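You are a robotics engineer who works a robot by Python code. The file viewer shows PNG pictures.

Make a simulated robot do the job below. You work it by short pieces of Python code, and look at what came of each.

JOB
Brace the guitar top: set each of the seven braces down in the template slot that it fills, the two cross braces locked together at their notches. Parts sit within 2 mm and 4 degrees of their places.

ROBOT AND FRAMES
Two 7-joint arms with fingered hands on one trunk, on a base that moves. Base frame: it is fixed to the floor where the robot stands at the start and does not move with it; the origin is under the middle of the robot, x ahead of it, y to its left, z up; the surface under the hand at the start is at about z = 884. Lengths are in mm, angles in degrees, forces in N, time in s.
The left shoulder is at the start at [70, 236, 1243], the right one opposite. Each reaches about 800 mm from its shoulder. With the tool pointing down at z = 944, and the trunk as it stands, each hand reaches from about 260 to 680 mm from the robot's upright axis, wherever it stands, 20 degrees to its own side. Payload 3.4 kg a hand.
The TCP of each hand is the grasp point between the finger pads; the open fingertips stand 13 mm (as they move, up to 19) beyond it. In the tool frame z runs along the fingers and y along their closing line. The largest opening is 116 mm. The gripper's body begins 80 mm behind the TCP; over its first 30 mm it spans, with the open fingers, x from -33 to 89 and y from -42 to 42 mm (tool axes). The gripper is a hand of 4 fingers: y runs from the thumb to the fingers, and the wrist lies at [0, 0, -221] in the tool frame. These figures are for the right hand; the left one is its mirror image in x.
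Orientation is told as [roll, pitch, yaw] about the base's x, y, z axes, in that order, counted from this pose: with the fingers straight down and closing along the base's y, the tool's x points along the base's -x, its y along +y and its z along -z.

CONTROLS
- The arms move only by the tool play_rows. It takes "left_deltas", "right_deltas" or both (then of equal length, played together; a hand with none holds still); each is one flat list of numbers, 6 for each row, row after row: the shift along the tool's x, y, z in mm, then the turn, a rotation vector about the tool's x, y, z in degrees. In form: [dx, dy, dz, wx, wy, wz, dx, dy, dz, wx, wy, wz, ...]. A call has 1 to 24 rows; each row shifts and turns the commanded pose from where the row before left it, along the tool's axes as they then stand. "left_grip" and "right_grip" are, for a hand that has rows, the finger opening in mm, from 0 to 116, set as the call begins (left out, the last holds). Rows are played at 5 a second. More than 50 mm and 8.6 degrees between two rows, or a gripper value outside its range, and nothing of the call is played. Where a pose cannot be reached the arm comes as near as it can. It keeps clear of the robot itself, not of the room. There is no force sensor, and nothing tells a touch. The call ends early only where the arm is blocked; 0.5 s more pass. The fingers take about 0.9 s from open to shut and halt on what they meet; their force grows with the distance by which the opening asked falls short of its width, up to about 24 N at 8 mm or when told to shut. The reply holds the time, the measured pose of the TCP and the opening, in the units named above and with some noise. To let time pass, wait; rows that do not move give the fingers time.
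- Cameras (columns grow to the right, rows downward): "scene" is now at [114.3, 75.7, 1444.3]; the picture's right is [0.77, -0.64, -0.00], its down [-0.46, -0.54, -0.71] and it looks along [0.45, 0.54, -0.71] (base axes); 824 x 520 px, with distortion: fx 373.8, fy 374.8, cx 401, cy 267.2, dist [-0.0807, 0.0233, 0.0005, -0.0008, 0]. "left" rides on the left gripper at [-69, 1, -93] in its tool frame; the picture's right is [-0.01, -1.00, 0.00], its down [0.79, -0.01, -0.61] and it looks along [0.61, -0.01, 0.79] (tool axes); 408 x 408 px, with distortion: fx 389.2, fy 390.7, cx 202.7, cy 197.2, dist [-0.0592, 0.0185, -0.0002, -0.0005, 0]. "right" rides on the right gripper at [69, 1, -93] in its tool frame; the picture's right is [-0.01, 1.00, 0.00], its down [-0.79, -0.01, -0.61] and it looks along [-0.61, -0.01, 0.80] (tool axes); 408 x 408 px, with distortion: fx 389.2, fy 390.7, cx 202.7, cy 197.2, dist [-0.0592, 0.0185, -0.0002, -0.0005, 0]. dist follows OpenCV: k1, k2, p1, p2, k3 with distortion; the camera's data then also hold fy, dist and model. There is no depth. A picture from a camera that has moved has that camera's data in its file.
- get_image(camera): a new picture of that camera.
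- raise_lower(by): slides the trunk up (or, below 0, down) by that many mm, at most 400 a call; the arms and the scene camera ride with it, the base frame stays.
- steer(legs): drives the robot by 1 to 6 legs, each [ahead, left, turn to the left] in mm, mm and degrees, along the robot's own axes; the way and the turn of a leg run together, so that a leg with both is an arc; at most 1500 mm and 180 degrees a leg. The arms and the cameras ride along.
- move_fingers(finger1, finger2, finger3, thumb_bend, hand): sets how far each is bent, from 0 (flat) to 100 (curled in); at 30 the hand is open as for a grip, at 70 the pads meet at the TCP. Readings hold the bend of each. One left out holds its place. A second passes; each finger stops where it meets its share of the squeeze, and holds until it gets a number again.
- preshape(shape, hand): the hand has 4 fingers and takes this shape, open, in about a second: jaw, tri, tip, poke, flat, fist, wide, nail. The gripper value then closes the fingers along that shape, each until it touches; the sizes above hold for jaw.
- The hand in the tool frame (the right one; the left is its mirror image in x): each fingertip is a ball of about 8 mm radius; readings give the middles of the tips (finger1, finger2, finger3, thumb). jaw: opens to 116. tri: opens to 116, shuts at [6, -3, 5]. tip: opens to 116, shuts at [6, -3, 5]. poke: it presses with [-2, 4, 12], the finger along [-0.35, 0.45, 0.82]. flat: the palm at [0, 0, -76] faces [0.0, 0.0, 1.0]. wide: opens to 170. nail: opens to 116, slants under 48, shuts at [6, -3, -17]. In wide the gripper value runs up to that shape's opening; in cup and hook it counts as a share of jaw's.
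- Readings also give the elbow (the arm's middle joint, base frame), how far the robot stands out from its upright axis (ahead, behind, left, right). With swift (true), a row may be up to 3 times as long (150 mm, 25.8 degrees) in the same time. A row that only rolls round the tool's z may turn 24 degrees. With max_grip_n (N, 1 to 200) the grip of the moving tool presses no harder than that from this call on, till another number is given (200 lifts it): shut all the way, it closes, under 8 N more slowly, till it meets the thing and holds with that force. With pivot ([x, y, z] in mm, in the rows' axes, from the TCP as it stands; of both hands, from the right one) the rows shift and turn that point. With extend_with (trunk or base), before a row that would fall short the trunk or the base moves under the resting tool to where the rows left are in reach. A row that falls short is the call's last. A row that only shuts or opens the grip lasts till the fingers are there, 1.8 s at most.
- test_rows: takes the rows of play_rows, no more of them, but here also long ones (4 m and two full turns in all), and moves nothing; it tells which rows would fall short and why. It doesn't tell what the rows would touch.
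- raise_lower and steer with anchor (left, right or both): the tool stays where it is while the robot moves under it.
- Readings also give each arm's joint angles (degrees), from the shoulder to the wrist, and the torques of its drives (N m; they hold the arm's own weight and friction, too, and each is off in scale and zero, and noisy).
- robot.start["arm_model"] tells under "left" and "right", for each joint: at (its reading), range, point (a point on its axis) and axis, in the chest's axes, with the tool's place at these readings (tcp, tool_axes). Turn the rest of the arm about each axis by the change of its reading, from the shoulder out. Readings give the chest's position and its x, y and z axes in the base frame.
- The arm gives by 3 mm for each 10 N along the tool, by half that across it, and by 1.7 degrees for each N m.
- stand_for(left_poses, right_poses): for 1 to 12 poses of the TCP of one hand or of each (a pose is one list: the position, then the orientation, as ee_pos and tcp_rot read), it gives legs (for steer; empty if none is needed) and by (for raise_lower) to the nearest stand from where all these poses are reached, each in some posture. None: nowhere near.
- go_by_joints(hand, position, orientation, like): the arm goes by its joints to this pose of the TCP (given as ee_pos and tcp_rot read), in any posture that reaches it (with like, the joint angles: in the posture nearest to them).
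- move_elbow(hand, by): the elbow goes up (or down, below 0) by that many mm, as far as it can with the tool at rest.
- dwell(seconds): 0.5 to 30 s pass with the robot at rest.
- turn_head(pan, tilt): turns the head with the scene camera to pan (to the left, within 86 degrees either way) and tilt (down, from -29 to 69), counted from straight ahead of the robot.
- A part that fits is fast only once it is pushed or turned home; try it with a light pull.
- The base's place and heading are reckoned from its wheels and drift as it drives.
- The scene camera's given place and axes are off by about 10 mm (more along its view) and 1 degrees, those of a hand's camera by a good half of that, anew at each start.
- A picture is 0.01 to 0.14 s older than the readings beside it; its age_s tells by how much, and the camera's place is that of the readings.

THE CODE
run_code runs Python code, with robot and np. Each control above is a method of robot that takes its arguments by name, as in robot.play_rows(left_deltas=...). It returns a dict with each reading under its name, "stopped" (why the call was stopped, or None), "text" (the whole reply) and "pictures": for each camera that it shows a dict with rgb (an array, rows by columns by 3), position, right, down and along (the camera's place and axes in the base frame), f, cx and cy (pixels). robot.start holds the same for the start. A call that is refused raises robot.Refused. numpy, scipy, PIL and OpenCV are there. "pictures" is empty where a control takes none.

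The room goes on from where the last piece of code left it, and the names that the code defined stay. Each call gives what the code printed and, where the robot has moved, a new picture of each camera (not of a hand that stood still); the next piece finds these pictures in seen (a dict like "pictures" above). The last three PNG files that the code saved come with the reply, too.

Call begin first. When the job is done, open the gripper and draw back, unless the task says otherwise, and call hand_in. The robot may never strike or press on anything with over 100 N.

Request:
begin()

```text
The code runs in /workdir/runs/start0.
t: 0.0
left_ee_pos: [354.5, 452.2, 1148.7]
left_tcp_rot: [-0.1, -0.1, 0.0]
left_gripper_width: 115.9
left_shape: jaw
left_bend: [30.0, 30.0, 30.0, 30.0]
left_fingertips: [[-19.5, 65.7, 5.9], [18.9, 65.3, 5.5], [19.6, -66.2, 4.5], [-19.5, -65.7, 4.6]]
left_joint angles: [27.4, 110.8, -16.2, 110.6, -68.3, 94.9, -76.3]
left_joint torques: [5.42, 8.53, 5.47, -1.99, 0.02, -0.09, -0.05]
left_elbow: [52.1, 496.1, 1336.5]
right_ee_pos: [525.2, 81.4, 1158.5]
right_tcp_rot: [-0.1, 0.0, 0.0]
right_gripper_width: 115.9
right_shape: jaw
right_bend: [30.0, 30.0, 30.0, 30.0]
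right_fingertips: [[19.2, 66.6, 5.2], [-18.9, 66.6, 5.3], [-19.3, -66.2, 5.5], [19.8, -66.1, 5.0]]
right_joint angles: [102.8, -15.2, -79.1, 35.9, -88.8, 104.2, 142.4]
right_joint torques: [12.87, 1.11, 4.27, -0.93, -0.18, -0.06, 0.15]
right_elbow: [322.3, -138.0, 1305.0]
trunk travel left (down, up): [-750.0, 190.0]
robot x, y, heading: [-1.6, -0.6, 0.0]
stands out: [574.0, 263.0, 565.0, 298.0]
chest position: [3.1, 3.1, 1243.7]
chest axes: [[1.0, 0.0, -0.0024], [0.0, 1.0, -0.0021], [0.0024, 0.0021, 1.0]]
head pan, tilt: [50.0, 44.9]
at 0 s; pictures: scene, right, left
```

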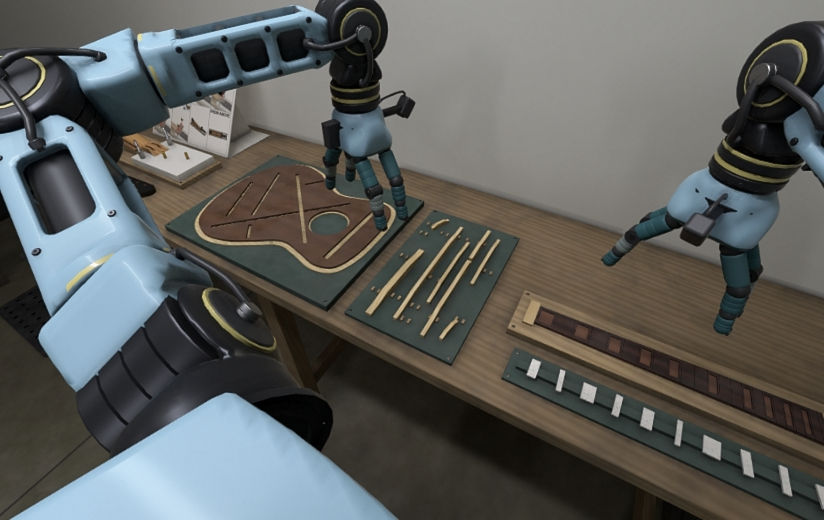

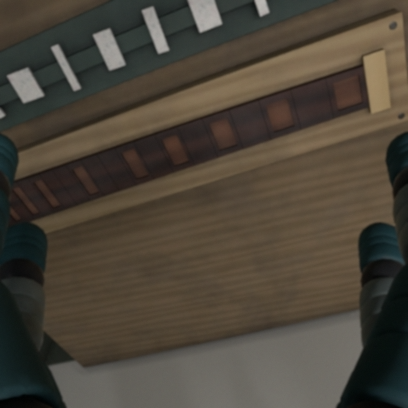

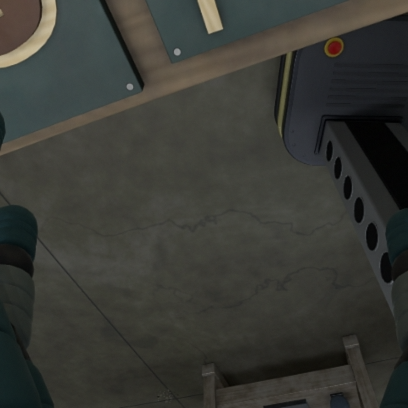

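```python
import cv2, json
from PIL import Image
print(robot.start.keys())
print(robot.start['arm_model'])
for k,v in robot.start['pictures'].items():
    print(k,{a:(b if a!='rgb' else b.shape) for a,b in v.items()})
im=robot.start['pictures']['scene']['rgb']
Image.fromarray(im[130:390,150:540]).resize((1560,1040),Image.LANCZOS).save('a.png')
print([x for x in dir(robot) if not x.startswith('_')])
```

```text
dict_keys(['stopped', 'text', 't', 'left_ee_pos', 'left_tcp_rot', 'left_gripper_width', 'left_shape', 'left_bend', 'left_fingertips', 'left_joint angles', 'left_joint torques', 'left_elbow', 'right_ee_pos', 'right_tcp_rot', 'right_gripper_width', 'right_shape', 'right_bend', 'right_fingertips', 'right_joint angles', 'right_joint torques', 'right_elbow', 'trunk travel left (down, up)', 'robot x, y, heading', 'stands out', 'chest position', 'chest axes', 'head pan, tilt', 'pictures', 'arm_model'])
{'left': {'at': [27.43, 110.82, -16.18, 110.56, -68.3, 94.92, -76.31], 'range': [[-66.0, 170.0], [-23.0, 147.0], [-147.0, 147.0], [2.0, 144.0], [-164.0, 164.0], [-115.0, 115.0], [-172.0, 172.0]], 'point': [[67.1, 166.6, 0.6], [67.1, 233.5, 0.7], [53.6, 310.1, 26.8], [49.9, 491.8, 93.6], [149.3, 495.0, 112.9], [349.0, 446.4, 131.2], [349.2, 446.5, 76.2]], 'axis': [[0.0, -1.0, -0.0021], [0.8865, -0.001, 0.4627], [0.1645, -0.934, -0.3171], [0.1683, 0.3433, -0.924], [-0.9678, 0.2356, -0.0888], [0.2362, 0.9717, 0.0039], [-0.0039, -0.003, 1.0]], 'slides': [False, False, False, False, False, False, False], 'tcp': [349.9, 447.0, -90.2], 'tool_axes': [[-1.0, -0.0005, -0.0039], [-0.0005, 1.0, 0.003], [0.0039, 0.003, -1.0]]}, 'right': {'at': [102.76, -15.17, -79.08, 35.94, -88.8, 104.23, 142.43], 'range': [[-66.0, 170.0], [-23.0, 147.0], [-147.0, 147.0], [2.0, 144.0], [-164.0, 164.0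], [-115.0, 115.0], [-172.0, 172.0]], 'point': [[67.1, -171.8, -0.1], [67.1, -238.7, -0.2], [144.2, -217.2, 17.5], [316.0, -140.1, 62.5], [395.9, -83.1, 87.5], [517.6, 75.3, 139.3], [517.9, 75.4, 84.3]], 'axis': [[0.0, -1.0, -0.0021], [0.2232, 0.002, -0.9748], [0.9408, 0.2612, 0.216], [-0.1708, -0.1849, 0.9678], [0.5899, 0.7675, 0.2508], [-0.7926, 0.6098, -0.0018], [0.0046, 0.003, -1.0]], 'slides': [False, False, False, False, False, False, False], 'tcp': [518.7, 75.9, -82.1], 'tool_axes': [[-1.0, 0.0001, -0.0046], [0.0001, 1.0, 0.003], [0.0046, 0.003, -1.0]]}}
scene {'position': array([ 114.3,   75.7, 1444.3]), 'right': array([ 7.658e-01, -6.431e-01, -5.000e-04]), 'down': array([-0.4558, -0.5422, -0.7059]), 'along': array([ 0.4537,  0.5408, -0.7083]), 'f': 373.8, 'cx': 401.0, 'cy': 267.2, 'fy': 374.8, 'dist': array([-0.0807,  0.0233,  0.0005, -0.0008,  0.    ]), 'model': 'radial', 'age_s': 0.03, 'rgb': (520, 824, 3)}
right {'position': array([ 456.7,   81.8, 1251.2]), 'right': array([ 8.5e-03,  1.0e+00, -5.0e-04]), 'down': array([ 0.7944, -0.0064,  0.6074]), 'along': array([ 0.6073, -0.0055, -0.7945]), 'f': 389.2, 'cx': 202.7, 'cy': 197.2, 'fy': 390.7, 'dist': array([-0.0592,  0.0185, -0.0002, -0.0005,  0.    ]), 'model': 'radial', 'age_s': 0.017, 'rgb': (408, 408, 3)}
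left {'position': array([ 425. ,  453.3, 1241.5]), 'right': array([ 0.0082, -1.    ,  0.0015]), 'down': array([-0.7938, -0.0056,  0.6081]), 'along': array([-0.6081, -0.0061, -0.7939]), 'f': 389.2, 'cx': 202.7, 'cy': 197.2, 'fy': 390.7, 'dist': array([-0.0592,  0.0185, -0.0002, -0.0005,  0.    ]), 'model': 'radial', 'age_s': 0.019, 'rgb': (408, 408, 3)}
['Refused', 'start']
at 0 s; pictures: a.png
```

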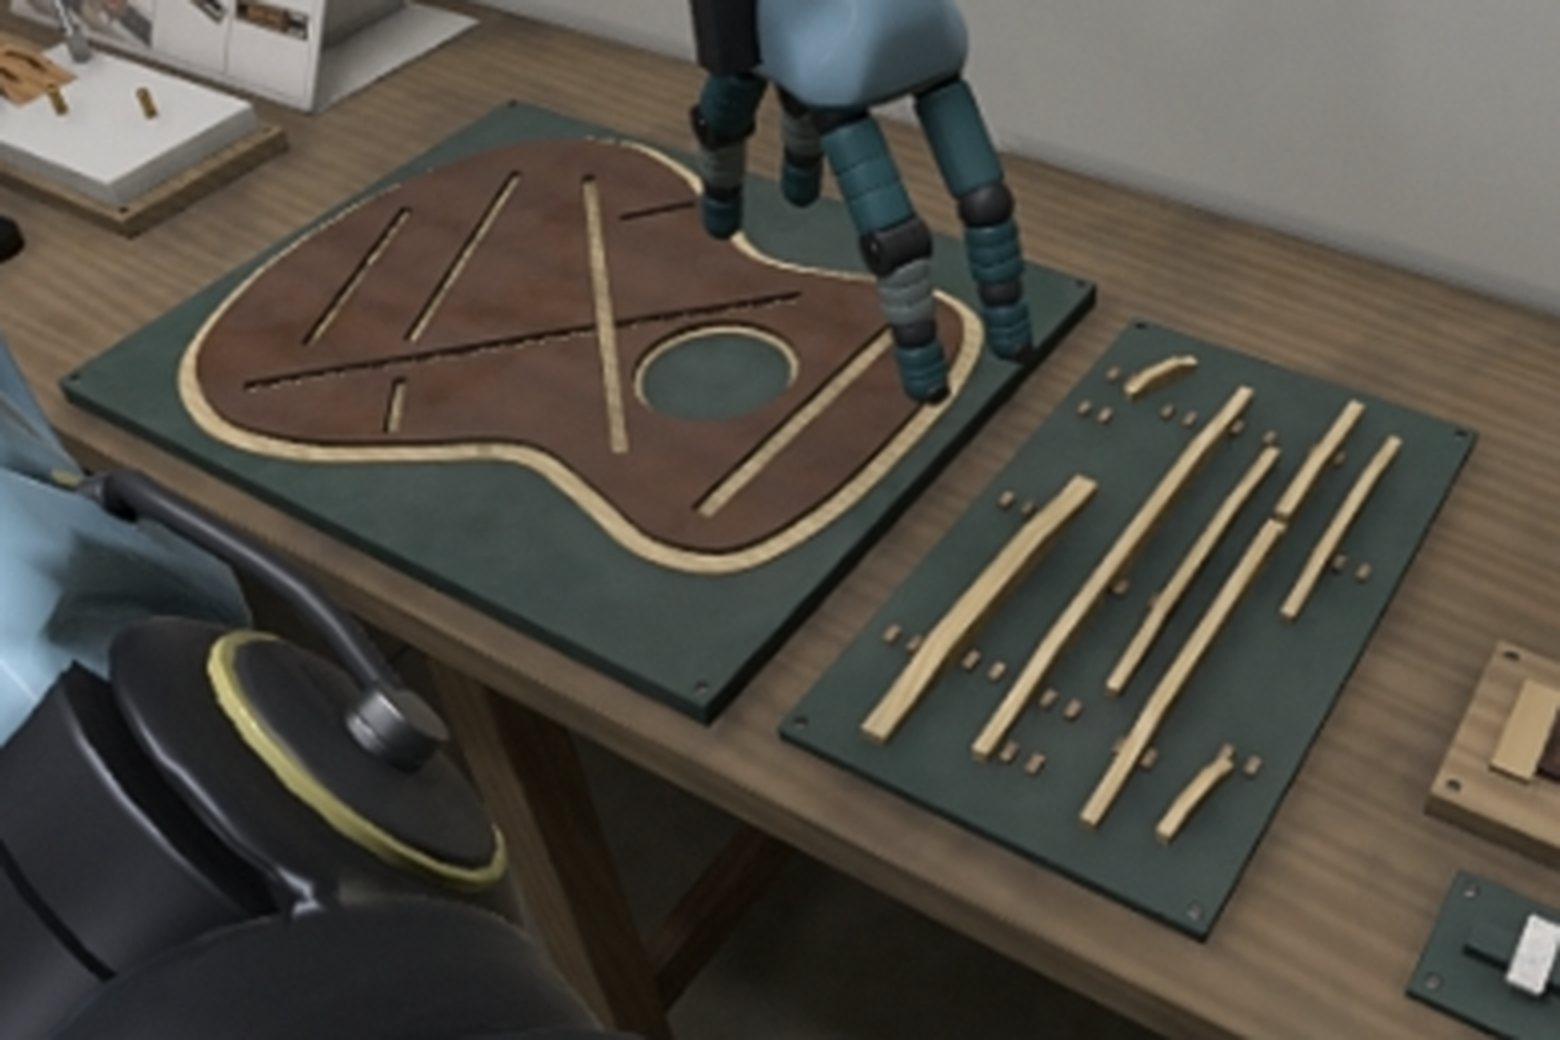

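```python
from scipy.spatial.transform import Rotation as Rot
np.set_printoptions(precision=1,suppress=True,linewidth=160)
def K_(p): return np.array([[p['f'],0,p['cx']],[0,p.get('fy',p['f']),p['cy']],[0,0,1.]])
def Rc_(p):
    M=np.array([p['right'],p['down'],p['along']],float).T
    u,s,vt=np.linalg.svd(M); return u@vt
def ray(p,uv):
    uv=np.array(uv,float).reshape(-1,1,2)
    n=cv2.undistortPointsIter(uv,K_(p),np.array(p['dist'],float),None,None,(3,50,1e-9)).reshape(-1,2)
    d=np.c_[n,np.ones(len(n))]@Rc_(p).T
    return d/np.linalg.norm(d,axis=1)[:,None]
def unp(p,uv,z):
    d=ray(p,uv); o=np.array(p['position'],float)
    return o+d*((z-o[2])/d[:,2])[:,None]
def proj(p,X):
    X=np.array(X,float).reshape(-1,3)
    c=(X-np.array(p['position']))@Rc_(p)
    x=c[:,0]/c[:,2]; y=c[:,1]/c[:,2]
    k1,k2,p1,p2,k3=p['dist']; r2=x*x+y*y; f=1+k1*r2+k2*r2*r2+k3*r2**3
    xd=x*f+2*p1*x*y+p2*(r2+2*x*x); yd=y*f+p1*(r2+2*y*y)+2*p2*x*y
    return np.c_[p['f']*xd+p['cx'],p.get('fy',p['f'])*yd+p['cy']]
S0=robot.start['pictures']['scene']
pts={'tb_fl':(62,385),'tb_fr':(708,705),'tb_br':(1097,285),'tb_bl':(513,100),'tr_fl':(780,730),'tr_fr':(1203,930),'tr_br':(1477,432),'tr_bl':(1137,320),'edge1':(430,640),'edge2':(1230,1035),'hole':(717,372),'X':(603,330)}
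for k,v in pts.items():
    print(k,unp(S0,[(v[0]/4+150-.375,v[1]/4+130-.375)],890))
```

```text
tb_fl [[121.2 977.1 890. ]]
tb_fr [[294.2 510.6 890. ]]
tb_br [[667.3 643.8 890. ]]
tb_bl [[ 493.1 1112.   890. ]]
tr_fl [[312.2 476.1 890. ]]
tr_fr [[388.5 273.5 890. ]]
tr_br [[737.9 398.1 890. ]]
tr_bl [[661.1 600.4 890. ]]
edge1 [[208.9 635.6 890. ]]
edge2 [[362.9 232.8 890. ]]
hole [[434.  724.3 890. ]]
X [[402.2 806.1 890. ]]
at 0 s; pictures: none, as the robot has not moved
```

```python
r=robot.turn_head(pan=10,tilt=69)
print(r['text'])
A=r['pictures']['scene']; Image.fromarray(A['rgb']).save('a.png')
r=robot.turn_head(pan=86,tilt=60)
B=r['pictures']['scene']; Image.fromarray(B['rgb']).save('b.png')
r=robot.turn_head(pan=50,tilt=65)
```

```text
t: 1.5
left_ee_pos: [354.7, 451.9, 1148.9]
left_tcp_rot: [-0.1, 0.0, 0.0]
left_gripper_width: 115.9
left_shape: jaw
left_bend: [30.0, 30.0, 30.0, 30.0]
left_fingertips: [[-19.5, 65.7, 5.9], [18.9, 65.3, 5.5], [19.6, -66.2, 4.5], [-19.5, -65.7, 4.6]]
left_joint angles: [27.2, 110.7, -15.9, 110.5, -68.3, 95.0, -76.3]
left_joint torques: [5.41, 8.45, 5.44, -2.0, 0.01, -0.11, -0.06]
left_elbow: [52.6, 495.3, 1336.0]
right_ee_pos: [525.0, 81.9, 1158.6]
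right_tcp_rot: [-0.1, 0.1, 0.0]
right_gripper_width: 115.9
right_shape: jaw
right_bend: [30.0, 30.0, 30.0, 30.0]
right_fingertips: [[19.2, 66.6, 5.2], [-18.9, 66.6, 5.3], [-19.3, -66.2, 5.5], [19.8, -66.1, 5.0]]
right_joint angles: [102.8, -15.4, -79.1, 35.5, -88.8, 104.3, 142.3]
right_joint torques: [12.67, 1.19, 4.3, -0.87, -0.17, -0.06, 0.16]
right_elbow: [320.4, -135.4, 1305.5]
trunk travel left (down, up): [-750.0, 190.0]
robot x, y, heading: [-1.6, -0.6, 0.0]
stands out: [574.0, 263.0, 565.0, 298.0]
chest position: [3.2, 3.1, 1243.7]
chest axes: [[1.0, 0.0, -0.0024], [0.0, 1.0, -0.0021], [0.0024, 0.0021, 1.0]]
head pan, tilt: [10.0, 68.8]
Traceback (most recent call last):
  File "code3", line 4, in <module>
    A=r['pictures']['scene']; Image.fromarray(A['rgb']).save('a.png')
      ~~~~~~~~~~~~~^^^^^^^^^
KeyError: 'scene'
at 1 s; pictures: scene
```

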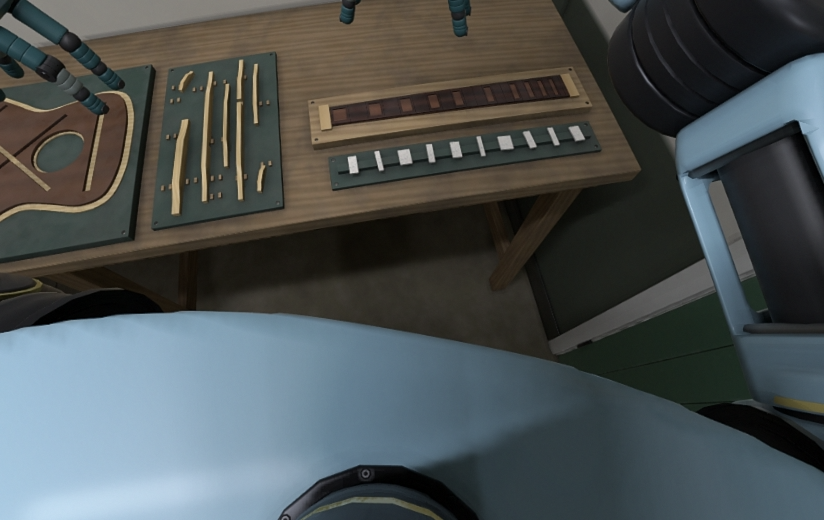

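```python
def img(c): return robot.get_image(camera=c)['pictures'][c]
A=seen['scene']
print('leg right foot',unp(A,[(497,290)],0),'corner',unp(A,[(640,170)],884))
L0=robot.start['pictures']['left']
for z in (200,250,300): print(z,'base',unp(L0,[(283,60),(278,130),(300,163),(335,47)],z))
for z in (300,884): print('col',z,unp(L0,[(325,120),(385,300)],z))
print('mid leg',unp(S0,[(317,392)],0), unp(S0,[(265,300)],850))
robot.turn_head(pan=86,tilt=55)
B=img('scene'); Image.fromarray(B['rgb']).save('b.png')
r=robot.turn_head(pan=35,tilt=60)
```

```text
leg right foot [[ 621.1 -286.8    0. ]] corner [[ 567.1 -332.3  884. ]]
200 base [[  89.6  233.9  200. ]
 [-119.1  222.1  200. ]
 [-234.4  137.6  200. ]
 [ 126.4  100.5  200. ]]
250 base [[ 105.7  244.5  250. ]
 [ -93.   233.2  250. ]
 [-202.8  152.7  250. ]
 [ 140.7  117.4  250. ]]
300 base [[ 121.8  255.   300. ]
 [ -66.8  244.3  300. ]
 [-171.1  167.9  300. ]
 [ 155.   134.3  300. ]]
col 300 [[ -35.6  121.9  300. ]
 [-794.6 -269.7  300. ]]
col 884 [[250.1 327.5 884. ]
 [-38.1 178.8 884. ]]
mid leg [[306.7 845.6   0. ]] [[216.1 638.2 850. ]]
at 5 s; pictures: scene, b.png
```

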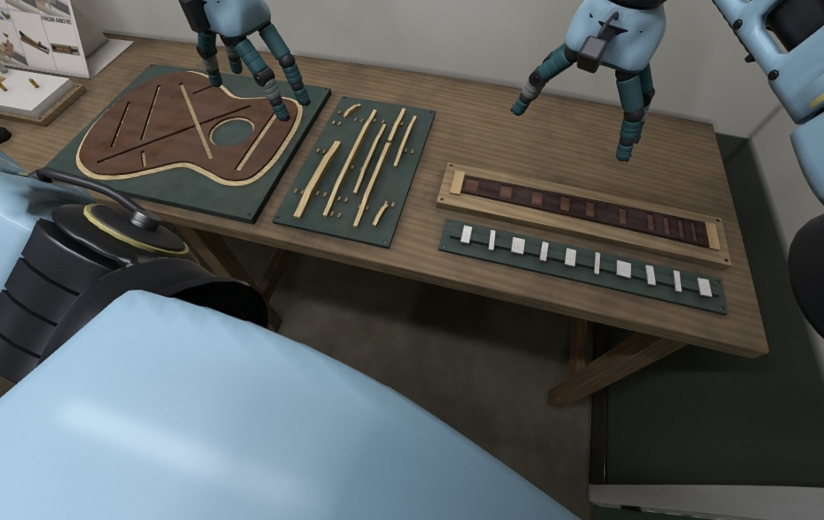

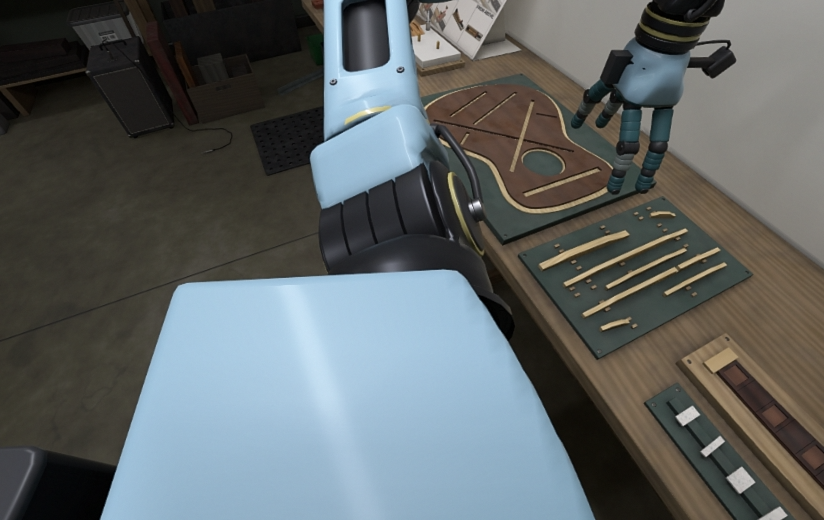

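```python
r=robot.steer(legs=[[0,0,20.5],[0,260,0],[110,0,0]])
print(r['text'])
r=robot.turn_head(pan=15,tilt=58)
```

```text
t: 9.8
left_ee_pos: [187.2, 819.9, 1150.7]
left_tcp_rot: [0.0, 0.0, 20.4]
left_gripper_width: 115.9
left_shape: jaw
left_bend: [30.0, 30.0, 30.0, 30.0]
left_fingertips: [[-19.5, 65.7, 5.9], [18.9, 65.3, 5.5], [19.6, -66.2, 4.5], [-19.5, -65.7, 4.6]]
left_joint angles: [27.4, 110.8, -16.1, 110.5, -68.3, 95.0, -76.4]
left_joint torques: [5.08, 7.99, 5.58, -2.27, -0.06, -0.06, -0.04]
left_elbow: [-111.1, 755.9, 1336.0]
right_ee_pos: [475.3, 530.7, 1158.0]
right_tcp_rot: [-0.1, 0.0, 20.4]
right_gripper_width: 115.9
right_shape: jaw
right_bend: [30.0, 30.0, 30.0, 30.0]
right_fingertips: [[19.2, 66.6, 5.2], [-18.9, 66.6, 5.3], [-19.3, -66.2, 5.5], [19.8, -66.1, 5.0]]
right_joint angles: [102.8, -15.3, -79.1, 35.8, -88.8, 104.3, 142.4]
right_joint torques: [12.57, 0.93, 4.08, -1.18, -0.23, -0.15, 0.13]
right_elbow: [358.6, 257.4, 1302.7]
trunk travel left (down, up): [-750.0, 190.0]
robot x, y, heading: [9.6, 269.9, 20.5]
stands out: [573.0, 263.0, 564.0, 298.0]
chest position: [13.4, 274.9, 1243.7]
chest axes: [[0.9367, 0.3501, -0.0015], [-0.3501, 0.9367, -0.0019], [0.0008, 0.0024, 1.0]]
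head pan, tilt: [35.1, 60.1]
at 11 s; pictures: scene, right, left
```

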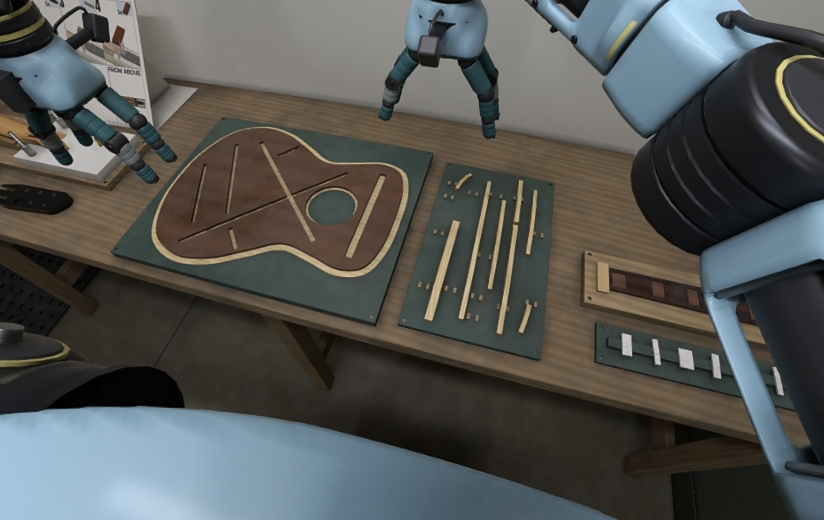

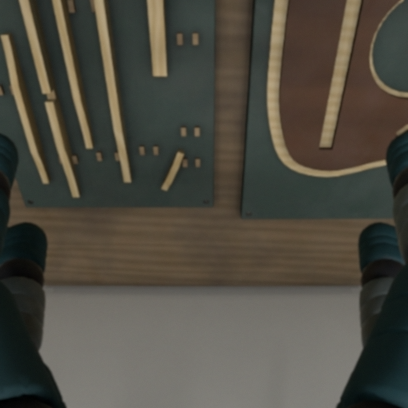

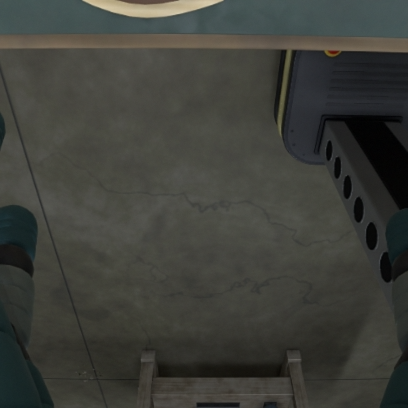

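```python
TH=20.5
RT=Rot.from_euler('z',TH,degrees=True).as_matrix()   # table->base
R0=np.diag([-1.,1,-1])
last=r
def upd(r):
    global last
    last=r
    if r.get('stopped'): print('STOPPED:',r['stopped'])
    return r
def poseT(r,h):
    p=RT.T@np.array(r[h+'_ee_pos'],float)
    R=RT.T@Rot.from_euler('xyz',r[h+'_tcp_rot'],degrees=True).as_matrix()@R0
    return p,R
def RY(yaw,pitch=0,roll=0): return Rot.from_euler('xyz',[roll,pitch,yaw],degrees=True).as_matrix()@R0
def rpy(R): return Rot.from_matrix(R@R0).as_euler('xyz',degrees=True)
def picT(p):
    q=dict(p)
    for k in ('position','right','down','along'): q[k]=RT.T@np.array(p[k],float)
    return q
def shot(c):
    r=robot.get_image(camera=c); q=picT(r['pictures'][c]); q['r']={k:v for k,v in r.items() if k not in('pictures','text')}
    return q
def mkrows(p0,Ra,p1,Rb,step=30,astep=7):
    rv=Rot.from_matrix(Ra.T@Rb).as_rotvec()
    n=int(max(1,np.ceil(np.linalg.norm(p1-p0)/step),np.ceil(np.degrees(np.linalg.norm(rv))/astep)))
    rows=[];R=Ra.copy()
    for i in range(n):
        rows.append(list(R.T@(p1-p0)/n)+list(np.degrees(rv)/n)); R=R@Rot.from_rotvec(rv/n).as_matrix()
    return rows
def flat(rows): return [float(x) for r_ in rows for x in r_]
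def show(h,r=None):
    r=r or last; p,R=poseT(r,h)
    print(h,'p',p,'rpy',np.round(rpy(R),2).tolist(),'w',r[h+'_gripper_width'],'J',r[h+'_joint angles'])
def up(im,name,box=None,s=3):
    if box: im=im[box[1]:box[3],box[0]:box[2]]
    Image.fromarray(im).resize((int(im.shape[1]*s),int(im.shape[0]*s)),Image.BICUBIC).save(name)
robot.turn_head(pan=55,tilt=35)
q=shot('scene'); print(q['r'].keys()); up(q['rgb'],'a.png',(150,50,550,350),3)
upd(robot.turn_head(pan=15,tilt=58))
show('left');show('right')
```

```text
dict_keys(['stopped', 'taken'])
left p [ 463.8  701.8 1150.3] rpy [0.0, 0.1, -0.1] w 115.9 J [27.3, 110.8, -16.0, 110.4, -68.3, 95.0, -76.3]
right p [ 631.5  330.7 1157.1] rpy [-0.1, 0.1, -0.1] w 115.9 J [102.8, -15.3, -79.1, 35.7, -88.8, 104.3, 142.3]
at 14 s; pictures: scene, a.png
```

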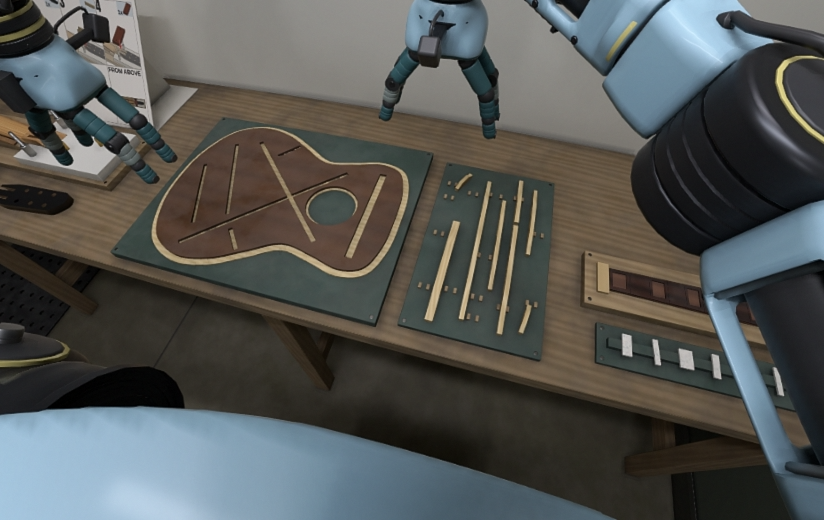

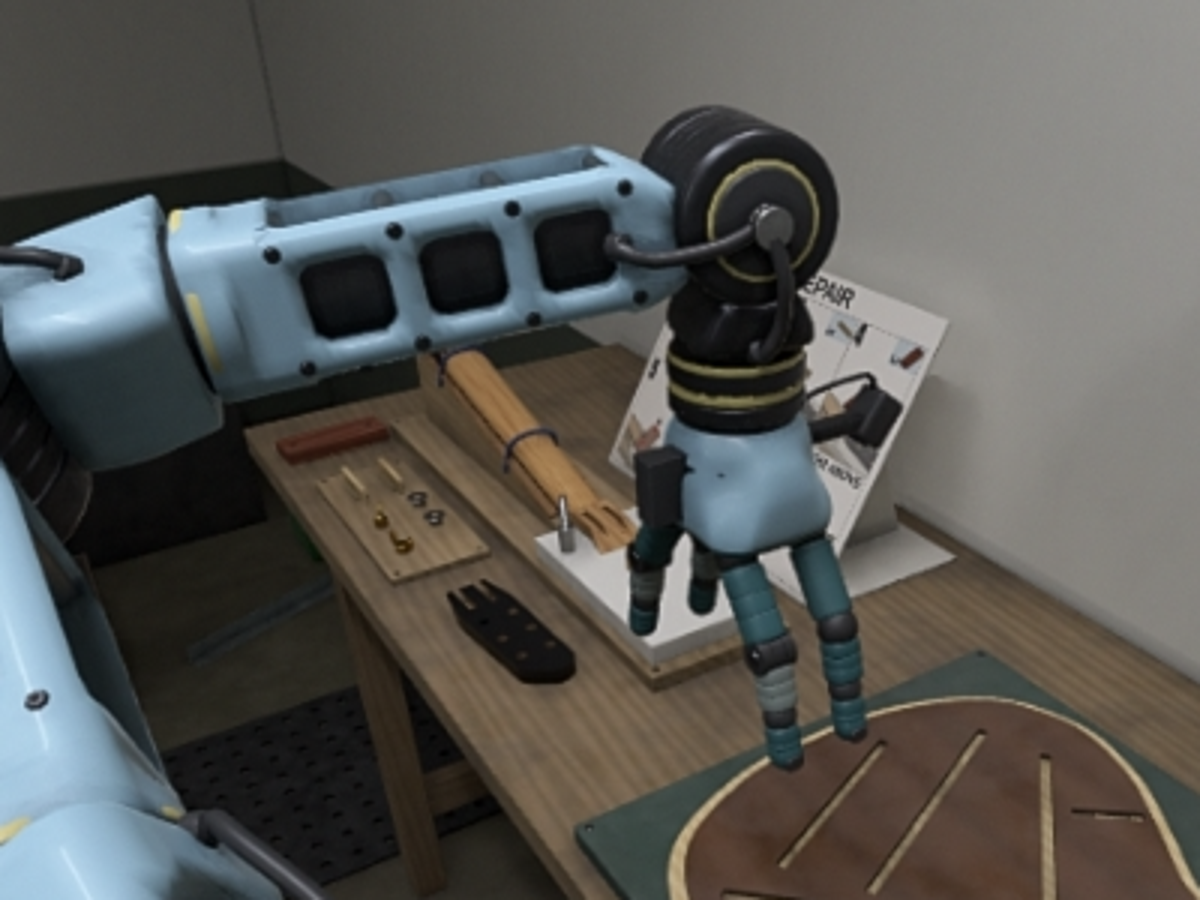

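```python
S1=picT(seen['scene'])
up(S1['rgb'],'a.png',(100,100,580,380),3)
sl={'tone_s':[(206,165),(193,221)],'tone_l':[(237,146),(229,214)],'Xa':[(262,143),(313,240)],'Xb':[(178,241),(347,174)],'f_far':[(278,155),(299,148)],'f_near':[(231,229),(235,249)],'trans':[(383,176),(349,256)]}
br={'trans':[(457,221),(429,320)],'X1':[(489,181),(462,319)],'tone_l':[(503,200),(490,289)],'X2':[(521,181),(500,333)],'tone_s':[(535,191),(529,254)],'f1':[(470,174),(458,188)],'f2':[(529,305),(521,333)]}
poses=[]
for nm,D,z in(('slot',sl,905),('brace',br,895)):
    for k,v in D.items():
        P=unp(S1,v,z); d=P[1]-P[0]; a=(np.degrees(np.arctan2(d[1],d[0]))+90)%180-90
        print(nm,k,P.mean(0),'L',round(np.linalg.norm(d)),'ang',round(a,1))
        poses.append(list(RT@(P.mean(0)+[0,0,10]))+[0,0,a+TH])
print(robot.stand_for(left_poses=[[float(x) for x in p] for p in poses[:7]+[poses[8],poses[10],poses[11],poses[12],poses[13]]])['text'])
```

```text
slot tone_s [612.5 774.2 905. ] L 146 ang 22.1
slot tone_l [661.8 728.3 905. ] L 187 ang 24.4
slot Xa [665.  618.1 905. ] L 289 ang 44.3
slot Xb [612.4 631.2 905. ] L 327 ang -45.9
slot f_far [757.6 652.6 905. ] L 45 ang -48.0
slot f_near [528.  654.6 905. ] L 46 ang 37.4
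slot trans [642.9 445.4 905. ] L 192 ang -0.6
brace trans [574.5 289.3 895. ] L 202 ang -1.8
brace X1 [639.7 243.4 895. ] L 303 ang -0.1
brace tone_l [650.3 209.9 895. ] L 197 ang 0.5
brace X2 [644.6 182.6 895. ] L 328 ang -0.3
brace tone_s [713.4 152.8 895. ] L 152 ang 0.0
brace f1 [778.  290.8 895. ] L 47 ang -20.5
brace f2 [513.9 148.4 895. ] L 51 ang -8.7
legs: [[225.0, -75.0, 0.0]]
by: 0.0
at 14 s; pictures: scene, a.png
```

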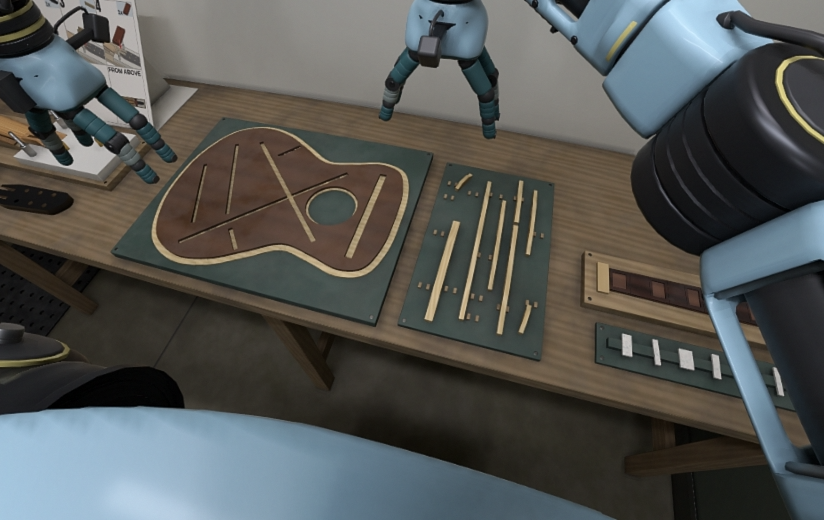

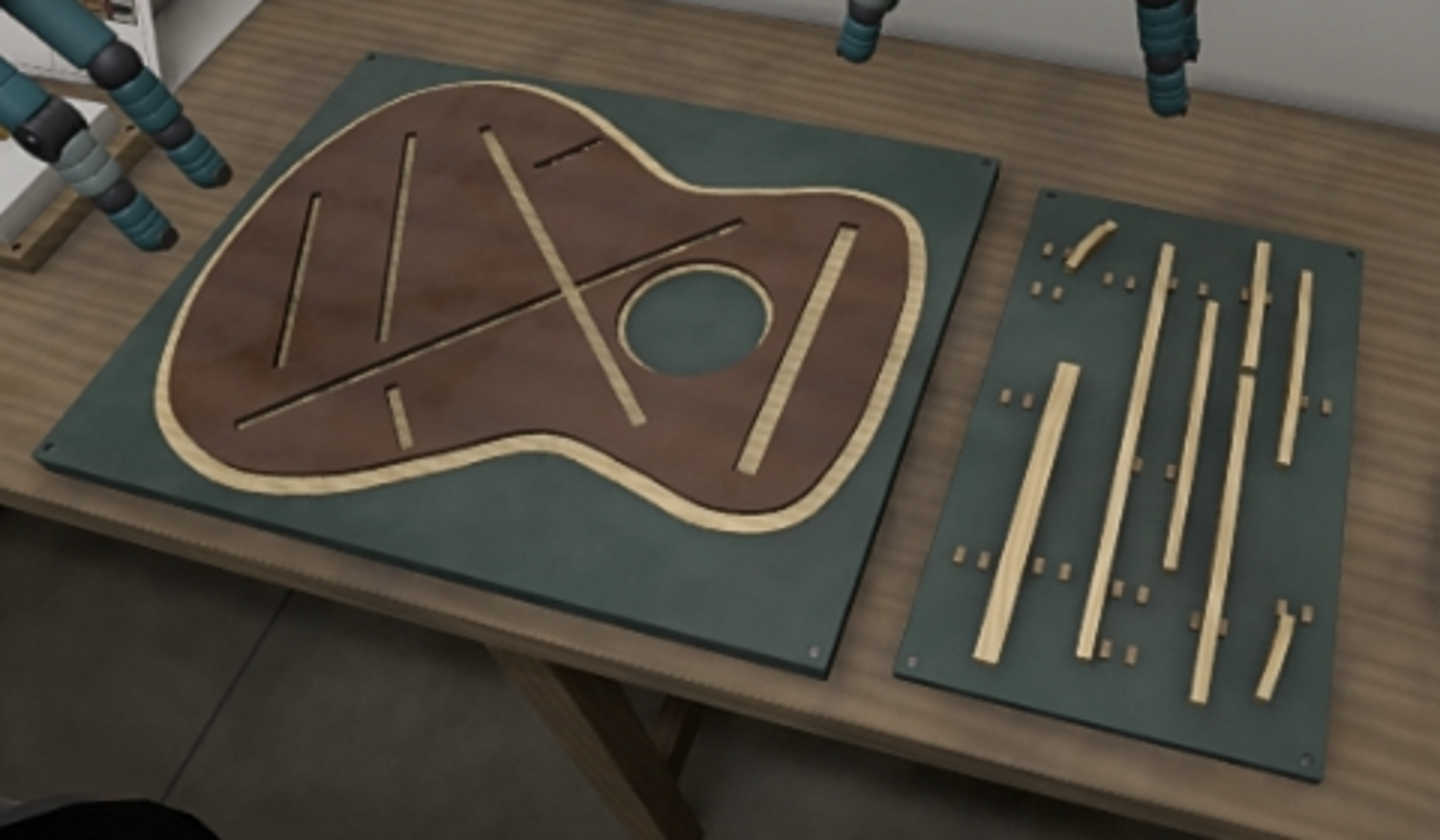

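```python
def goj(h,p,R,like=None):
    kw=dict(hand=h,position=[float(x) for x in RT@np.array(p,float)],orientation=[float(x) for x in rpy(RT@R)])
    if like is not None: kw['like']=like
    return upd(robot.go_by_joints(**kw))
def rd():
    return upd(robot.dwell(seconds=0.5))
def play(h,rows,**kw):
    for i in range(0,len(rows),24):
        r=upd(robot.play_rows(**{h+'_deltas':flat(rows[i:i+24])},**kw))
        if r.get('stopped'): break
    return r
def move(h,p,R,step=30,astep=7,**kw):
    p0,Ra=poseT(last,h)
    return play(h,mkrows(p0,Ra,np.array(p,float),R,step,astep),**kw)
def test(h,p,R):
    p0,Ra=poseT(last,h)
    rows=mkrows(p0,Ra,np.array(p,float),R,40,8)
    return robot.test_rows(**{h+'_deltas':flat(rows)})['text']
print(test('right',[450,-100,1150],RY(0)))
r=move('right',[450,-100,1150],RY(0)); show('right')
print(test('left',[330,700,1120],RY(45,-10)))
```

```text
every row is in reach
right fingertips at the last pose, as now bent (base frame): [[415.0, 117.0, 1146.0], [451.0, 131.0, 1146.0], [497.0, 7.0, 1146.0], [462.0, -6.0, 1146.0]]
right p [ 450.  -100.1 1149.3] rpy [0.0, 0.0, -0.1] w 115.9 J [105.1, 88.0, -79.6, 124.4, -74.5, 110.4, 129.3]
every row is in reach
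left fingertips at the last pose, as now bent (base frame): [[12.0, 816.0, 1120.0], [-3.0, 782.0, 1113.0], [117.0, 727.0, 1113.0], [132.0, 761.0, 1120.0]]
at 18 s; pictures: scene, right
```

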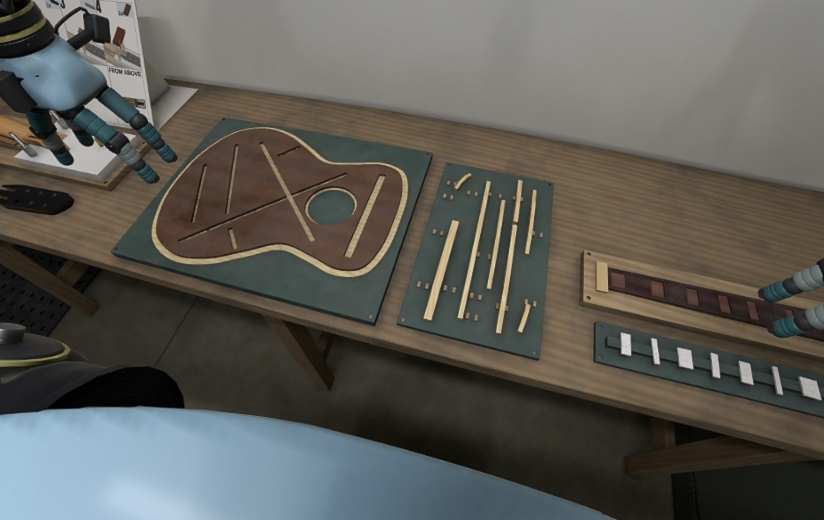

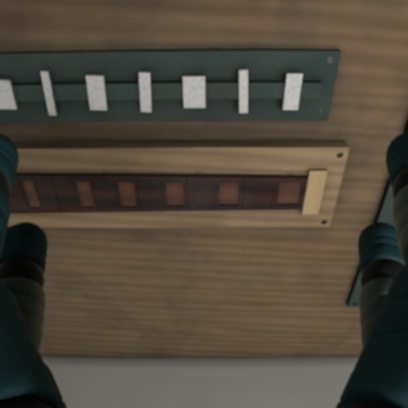

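```python
print(test('left',[300,700,1150],RY(0,-42)))
r=move('left',[300,700,1150],RY(0,-42)); show('left')
```

```text
left hand would fall short: row 5, 6 (row 5: joint 2, 4 at its end (1 is at the shoulder); short by 7.0 mm and 2.0 degrees; the last pose is in reach with the trunk moved by -50.0 mm; with extend_with the robot looks for a place from which the rows are in reach)
left fingertips at the last pose, as now bent (base frame): [[29.0, 828.0, 1160.0], [2.0, 818.0, 1135.0], [49.0, 694.0, 1134.0], [75.0, 704.0, 1160.0]]
left p [ 332.4  700.4 1153.4] rpy [-0.1, -33.8, -0.1] w 115.9 J [133.6, 146.9, -78.3, 143.9, -80.9, 106.5, -92.5]
at 20 s; pictures: scene, left
```

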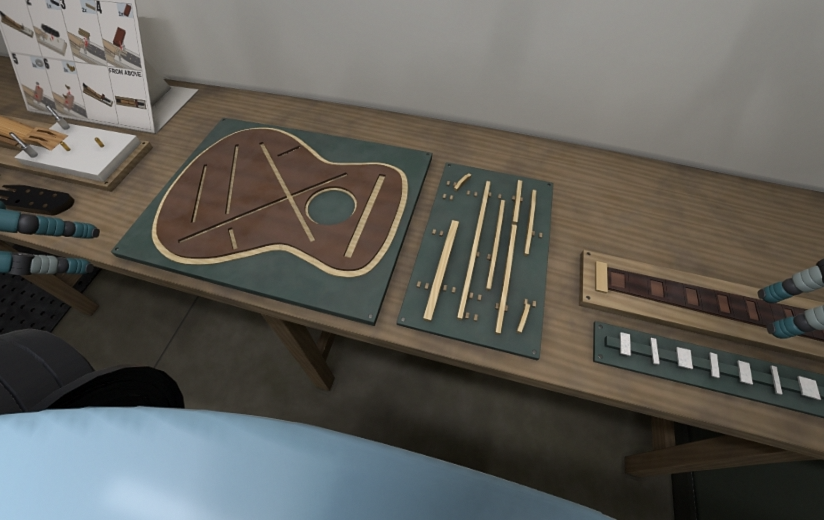

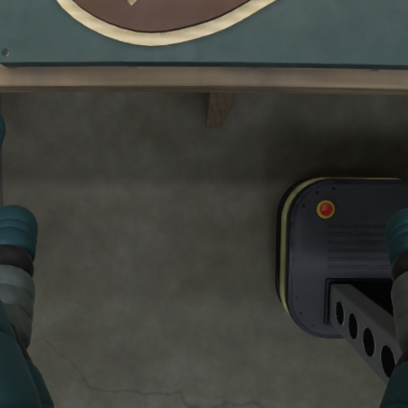

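```python
L=picT(seen['left'])
print('foot',unp(L,[(206,127),(222,128)],0))
for z in (100,200,280): print(z,unp(L,[(340,177),(276,240),(335,338)],z))
print(RT.T@np.array(last['robot x, y, heading'][:2]+[0]))
r=goj('left',[480,650,1120],RY(0,0),like=[40,80,-30,100,-70,95,-70]); show('left'); print(r['left_elbow'])
```

```text
foot [[485.6 686.3   0. ]
 [482.7 634.5   0. ]]
100 [[ 328.4  281.2  100. ]
 [ 136.6  472.6  100. ]
 [-171.9  279.9  100. ]]
200 [[ 329.2  317.2  200. ]
 [ 153.8  492.2  200. ]
 [-128.3  316.   200. ]]
280 [[329.9 345.9 280. ]
 [167.7 507.9 280. ]
 [-93.3 344.9 280. ]]
[103.6 249.4   0. ]
left p [ 479.   650.2 1120.2] rpy [0.0, 0.0, 0.0] w 115.9 J [70.1, 89.4, -51.9, 116.0, -81.9, 106.4, -62.3]
[-72.4, 781.6, 1251.7]
at 23 s; pictures: scene, left
```

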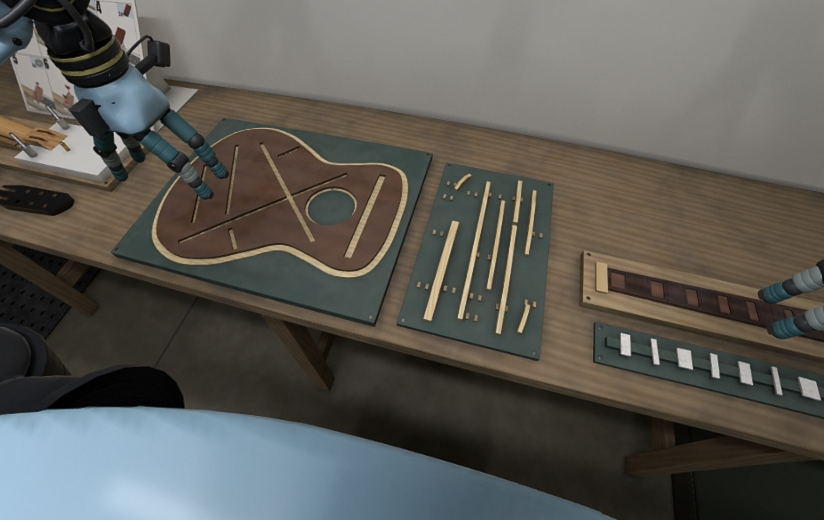

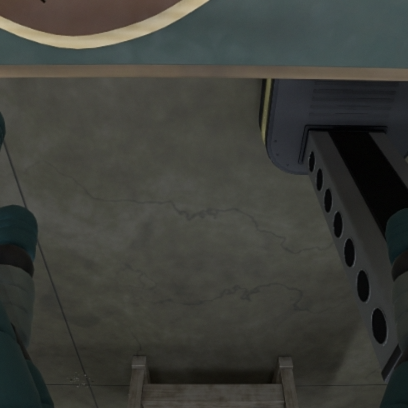

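```python
r=upd(robot.steer(legs=[[130,-55,0]]))
print(RT.T@np.array(last['robot x, y, heading'][:2]+[0]),last['robot x, y, heading'][2]); show('left')
upd(robot.turn_head(pan=20,tilt=62))
for nm,p,y in [('f1',[778,291,905],-20),('ts',[713,153,905],0),('f2',[514,148,905],-9),('sl_ts',[612,774,915],22),('ffar',[758,653,915],-48),('fnear',[528,655,915],40),('tr',[643,445,915],0),('hi',[778,291,1000],-20),('hi',[514,148,1000],-9)]:
    print(nm,test('left',p,RY(y)).split('\n')[0])
```

```text
[233.7 195.3   0. ] 20.7
left p [ 605.9  595.3 1120.5] rpy [0.0, -0.1, -0.0] w 115.9 J [70.1, 89.3, -51.9, 115.9, -81.9, 106.5, -62.3]
f1 every row is in reach
ts every row is in reach
f2 every row is in reach
sl_ts every row is in reach
ffar every row is in reach
fnear every row is in reach
tr every row is in reach
hi every row is in reach
hi every row is in reach
at 26 s; pictures: scene, right, left
```

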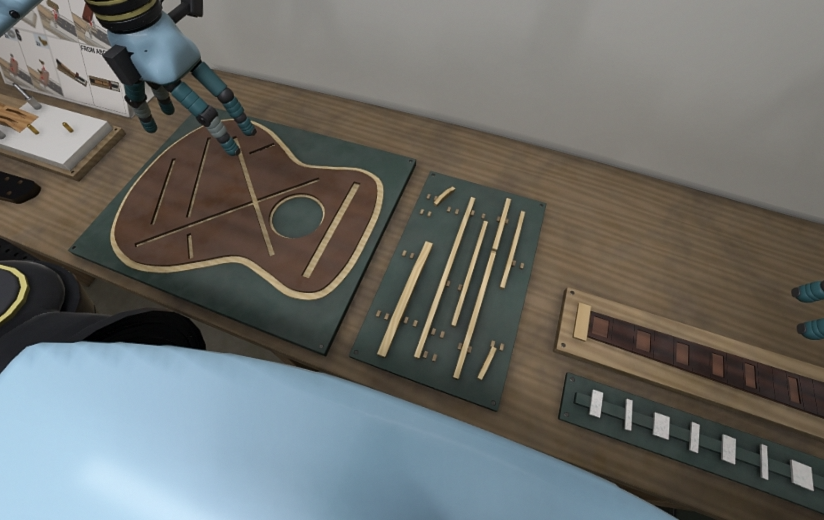

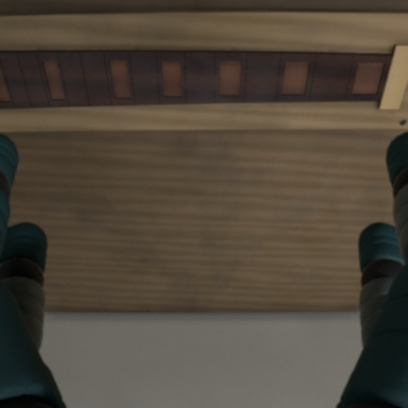

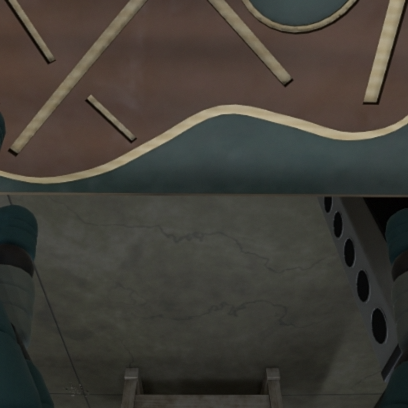

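```python
def smove(h,p,R,step=30,astep=7,**kw):
    t=test(h,p,R)
    if not t.startswith('every row is in reach'):
        print('NOT MOVED',p,t.split('\n')[0]); return None
    return move(h,p,R,step,astep,**kw)
def snap(h='left'):
    r=rd(); q=shot(h); q['tcp']=poseT(r,h); q['r']=r; return q
def mosaic(qs,name,s=2,cols=3):
    ims=[q['rgb'] if isinstance(q,dict) else q for q in qs]
    H,W=ims[0].shape[:2]; rows=-(-len(ims)//cols)
    M=np.zeros((rows*H,cols*W,3),np.uint8)
    for i,m in enumerate(ims): M[i//cols*H:(i//cols+1)*H,i%cols*W:(i%cols+1)*W]=m
    up(M,name,None,s)
V={}
for nm,p in [('t0',[720,720,1040]),('t1',[570,740,1040]),('t2',[600,620,1040]),('t3',[720,600,1040]),('t4',[720,480,1040]),('t5',[640,480,1040])]:
    if smove('left',p,RY(0,-37.4)) is not None:
        V[nm]=snap(); show('left')
mosaic(list(V.values()),'a.png',1.4)
```

```text
left p [ 719.4  720.4 1041.3] rpy [-0.2, -37.5, 0.2] w 115.9 J [60.6, 102.0, -70.0, 103.7, -88.5, 42.6, -86.3]
left p [ 570.3  739.6 1038.3] rpy [-0.1, -37.2, -0.1] w 115.9 J [67.5, 131.5, -85.9, 120.8, -71.5, 35.3, -109.2]
left p [ 599.9  618.2 1041.3] rpy [0.4, -37.6, -0.3] w 115.9 J [57.5, 128.6, -74.7, 141.6, -103.3, 32.5, -63.5]
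left p [ 718.7  602.  1038.6] rpy [-0.3, -37.0, 0.4] w 115.9 J [54.8, 98.5, -62.4, 122.9, -110.0, 48.7, -55.2]
left p [ 721.8  479.9 1039.5] rpy [-0.1, -37.4, 0.2] w 115.9 J [54.9, 80.2, -60.0, 132.4, -128.0, 67.7, -32.9]
NOT MOVED [640, 480, 1040] left hand would fall short: row 3 (row 3: joint 4 at its end (1 is at the shoulder); short by 28.0 mm and 0.0 degrees; the last pose is in reach with the trunk moved by 100.0 mm; with extend_with the robot looks for a place from which the rows are in reach)
at 38 s; pictures: scene, left, a.png
```

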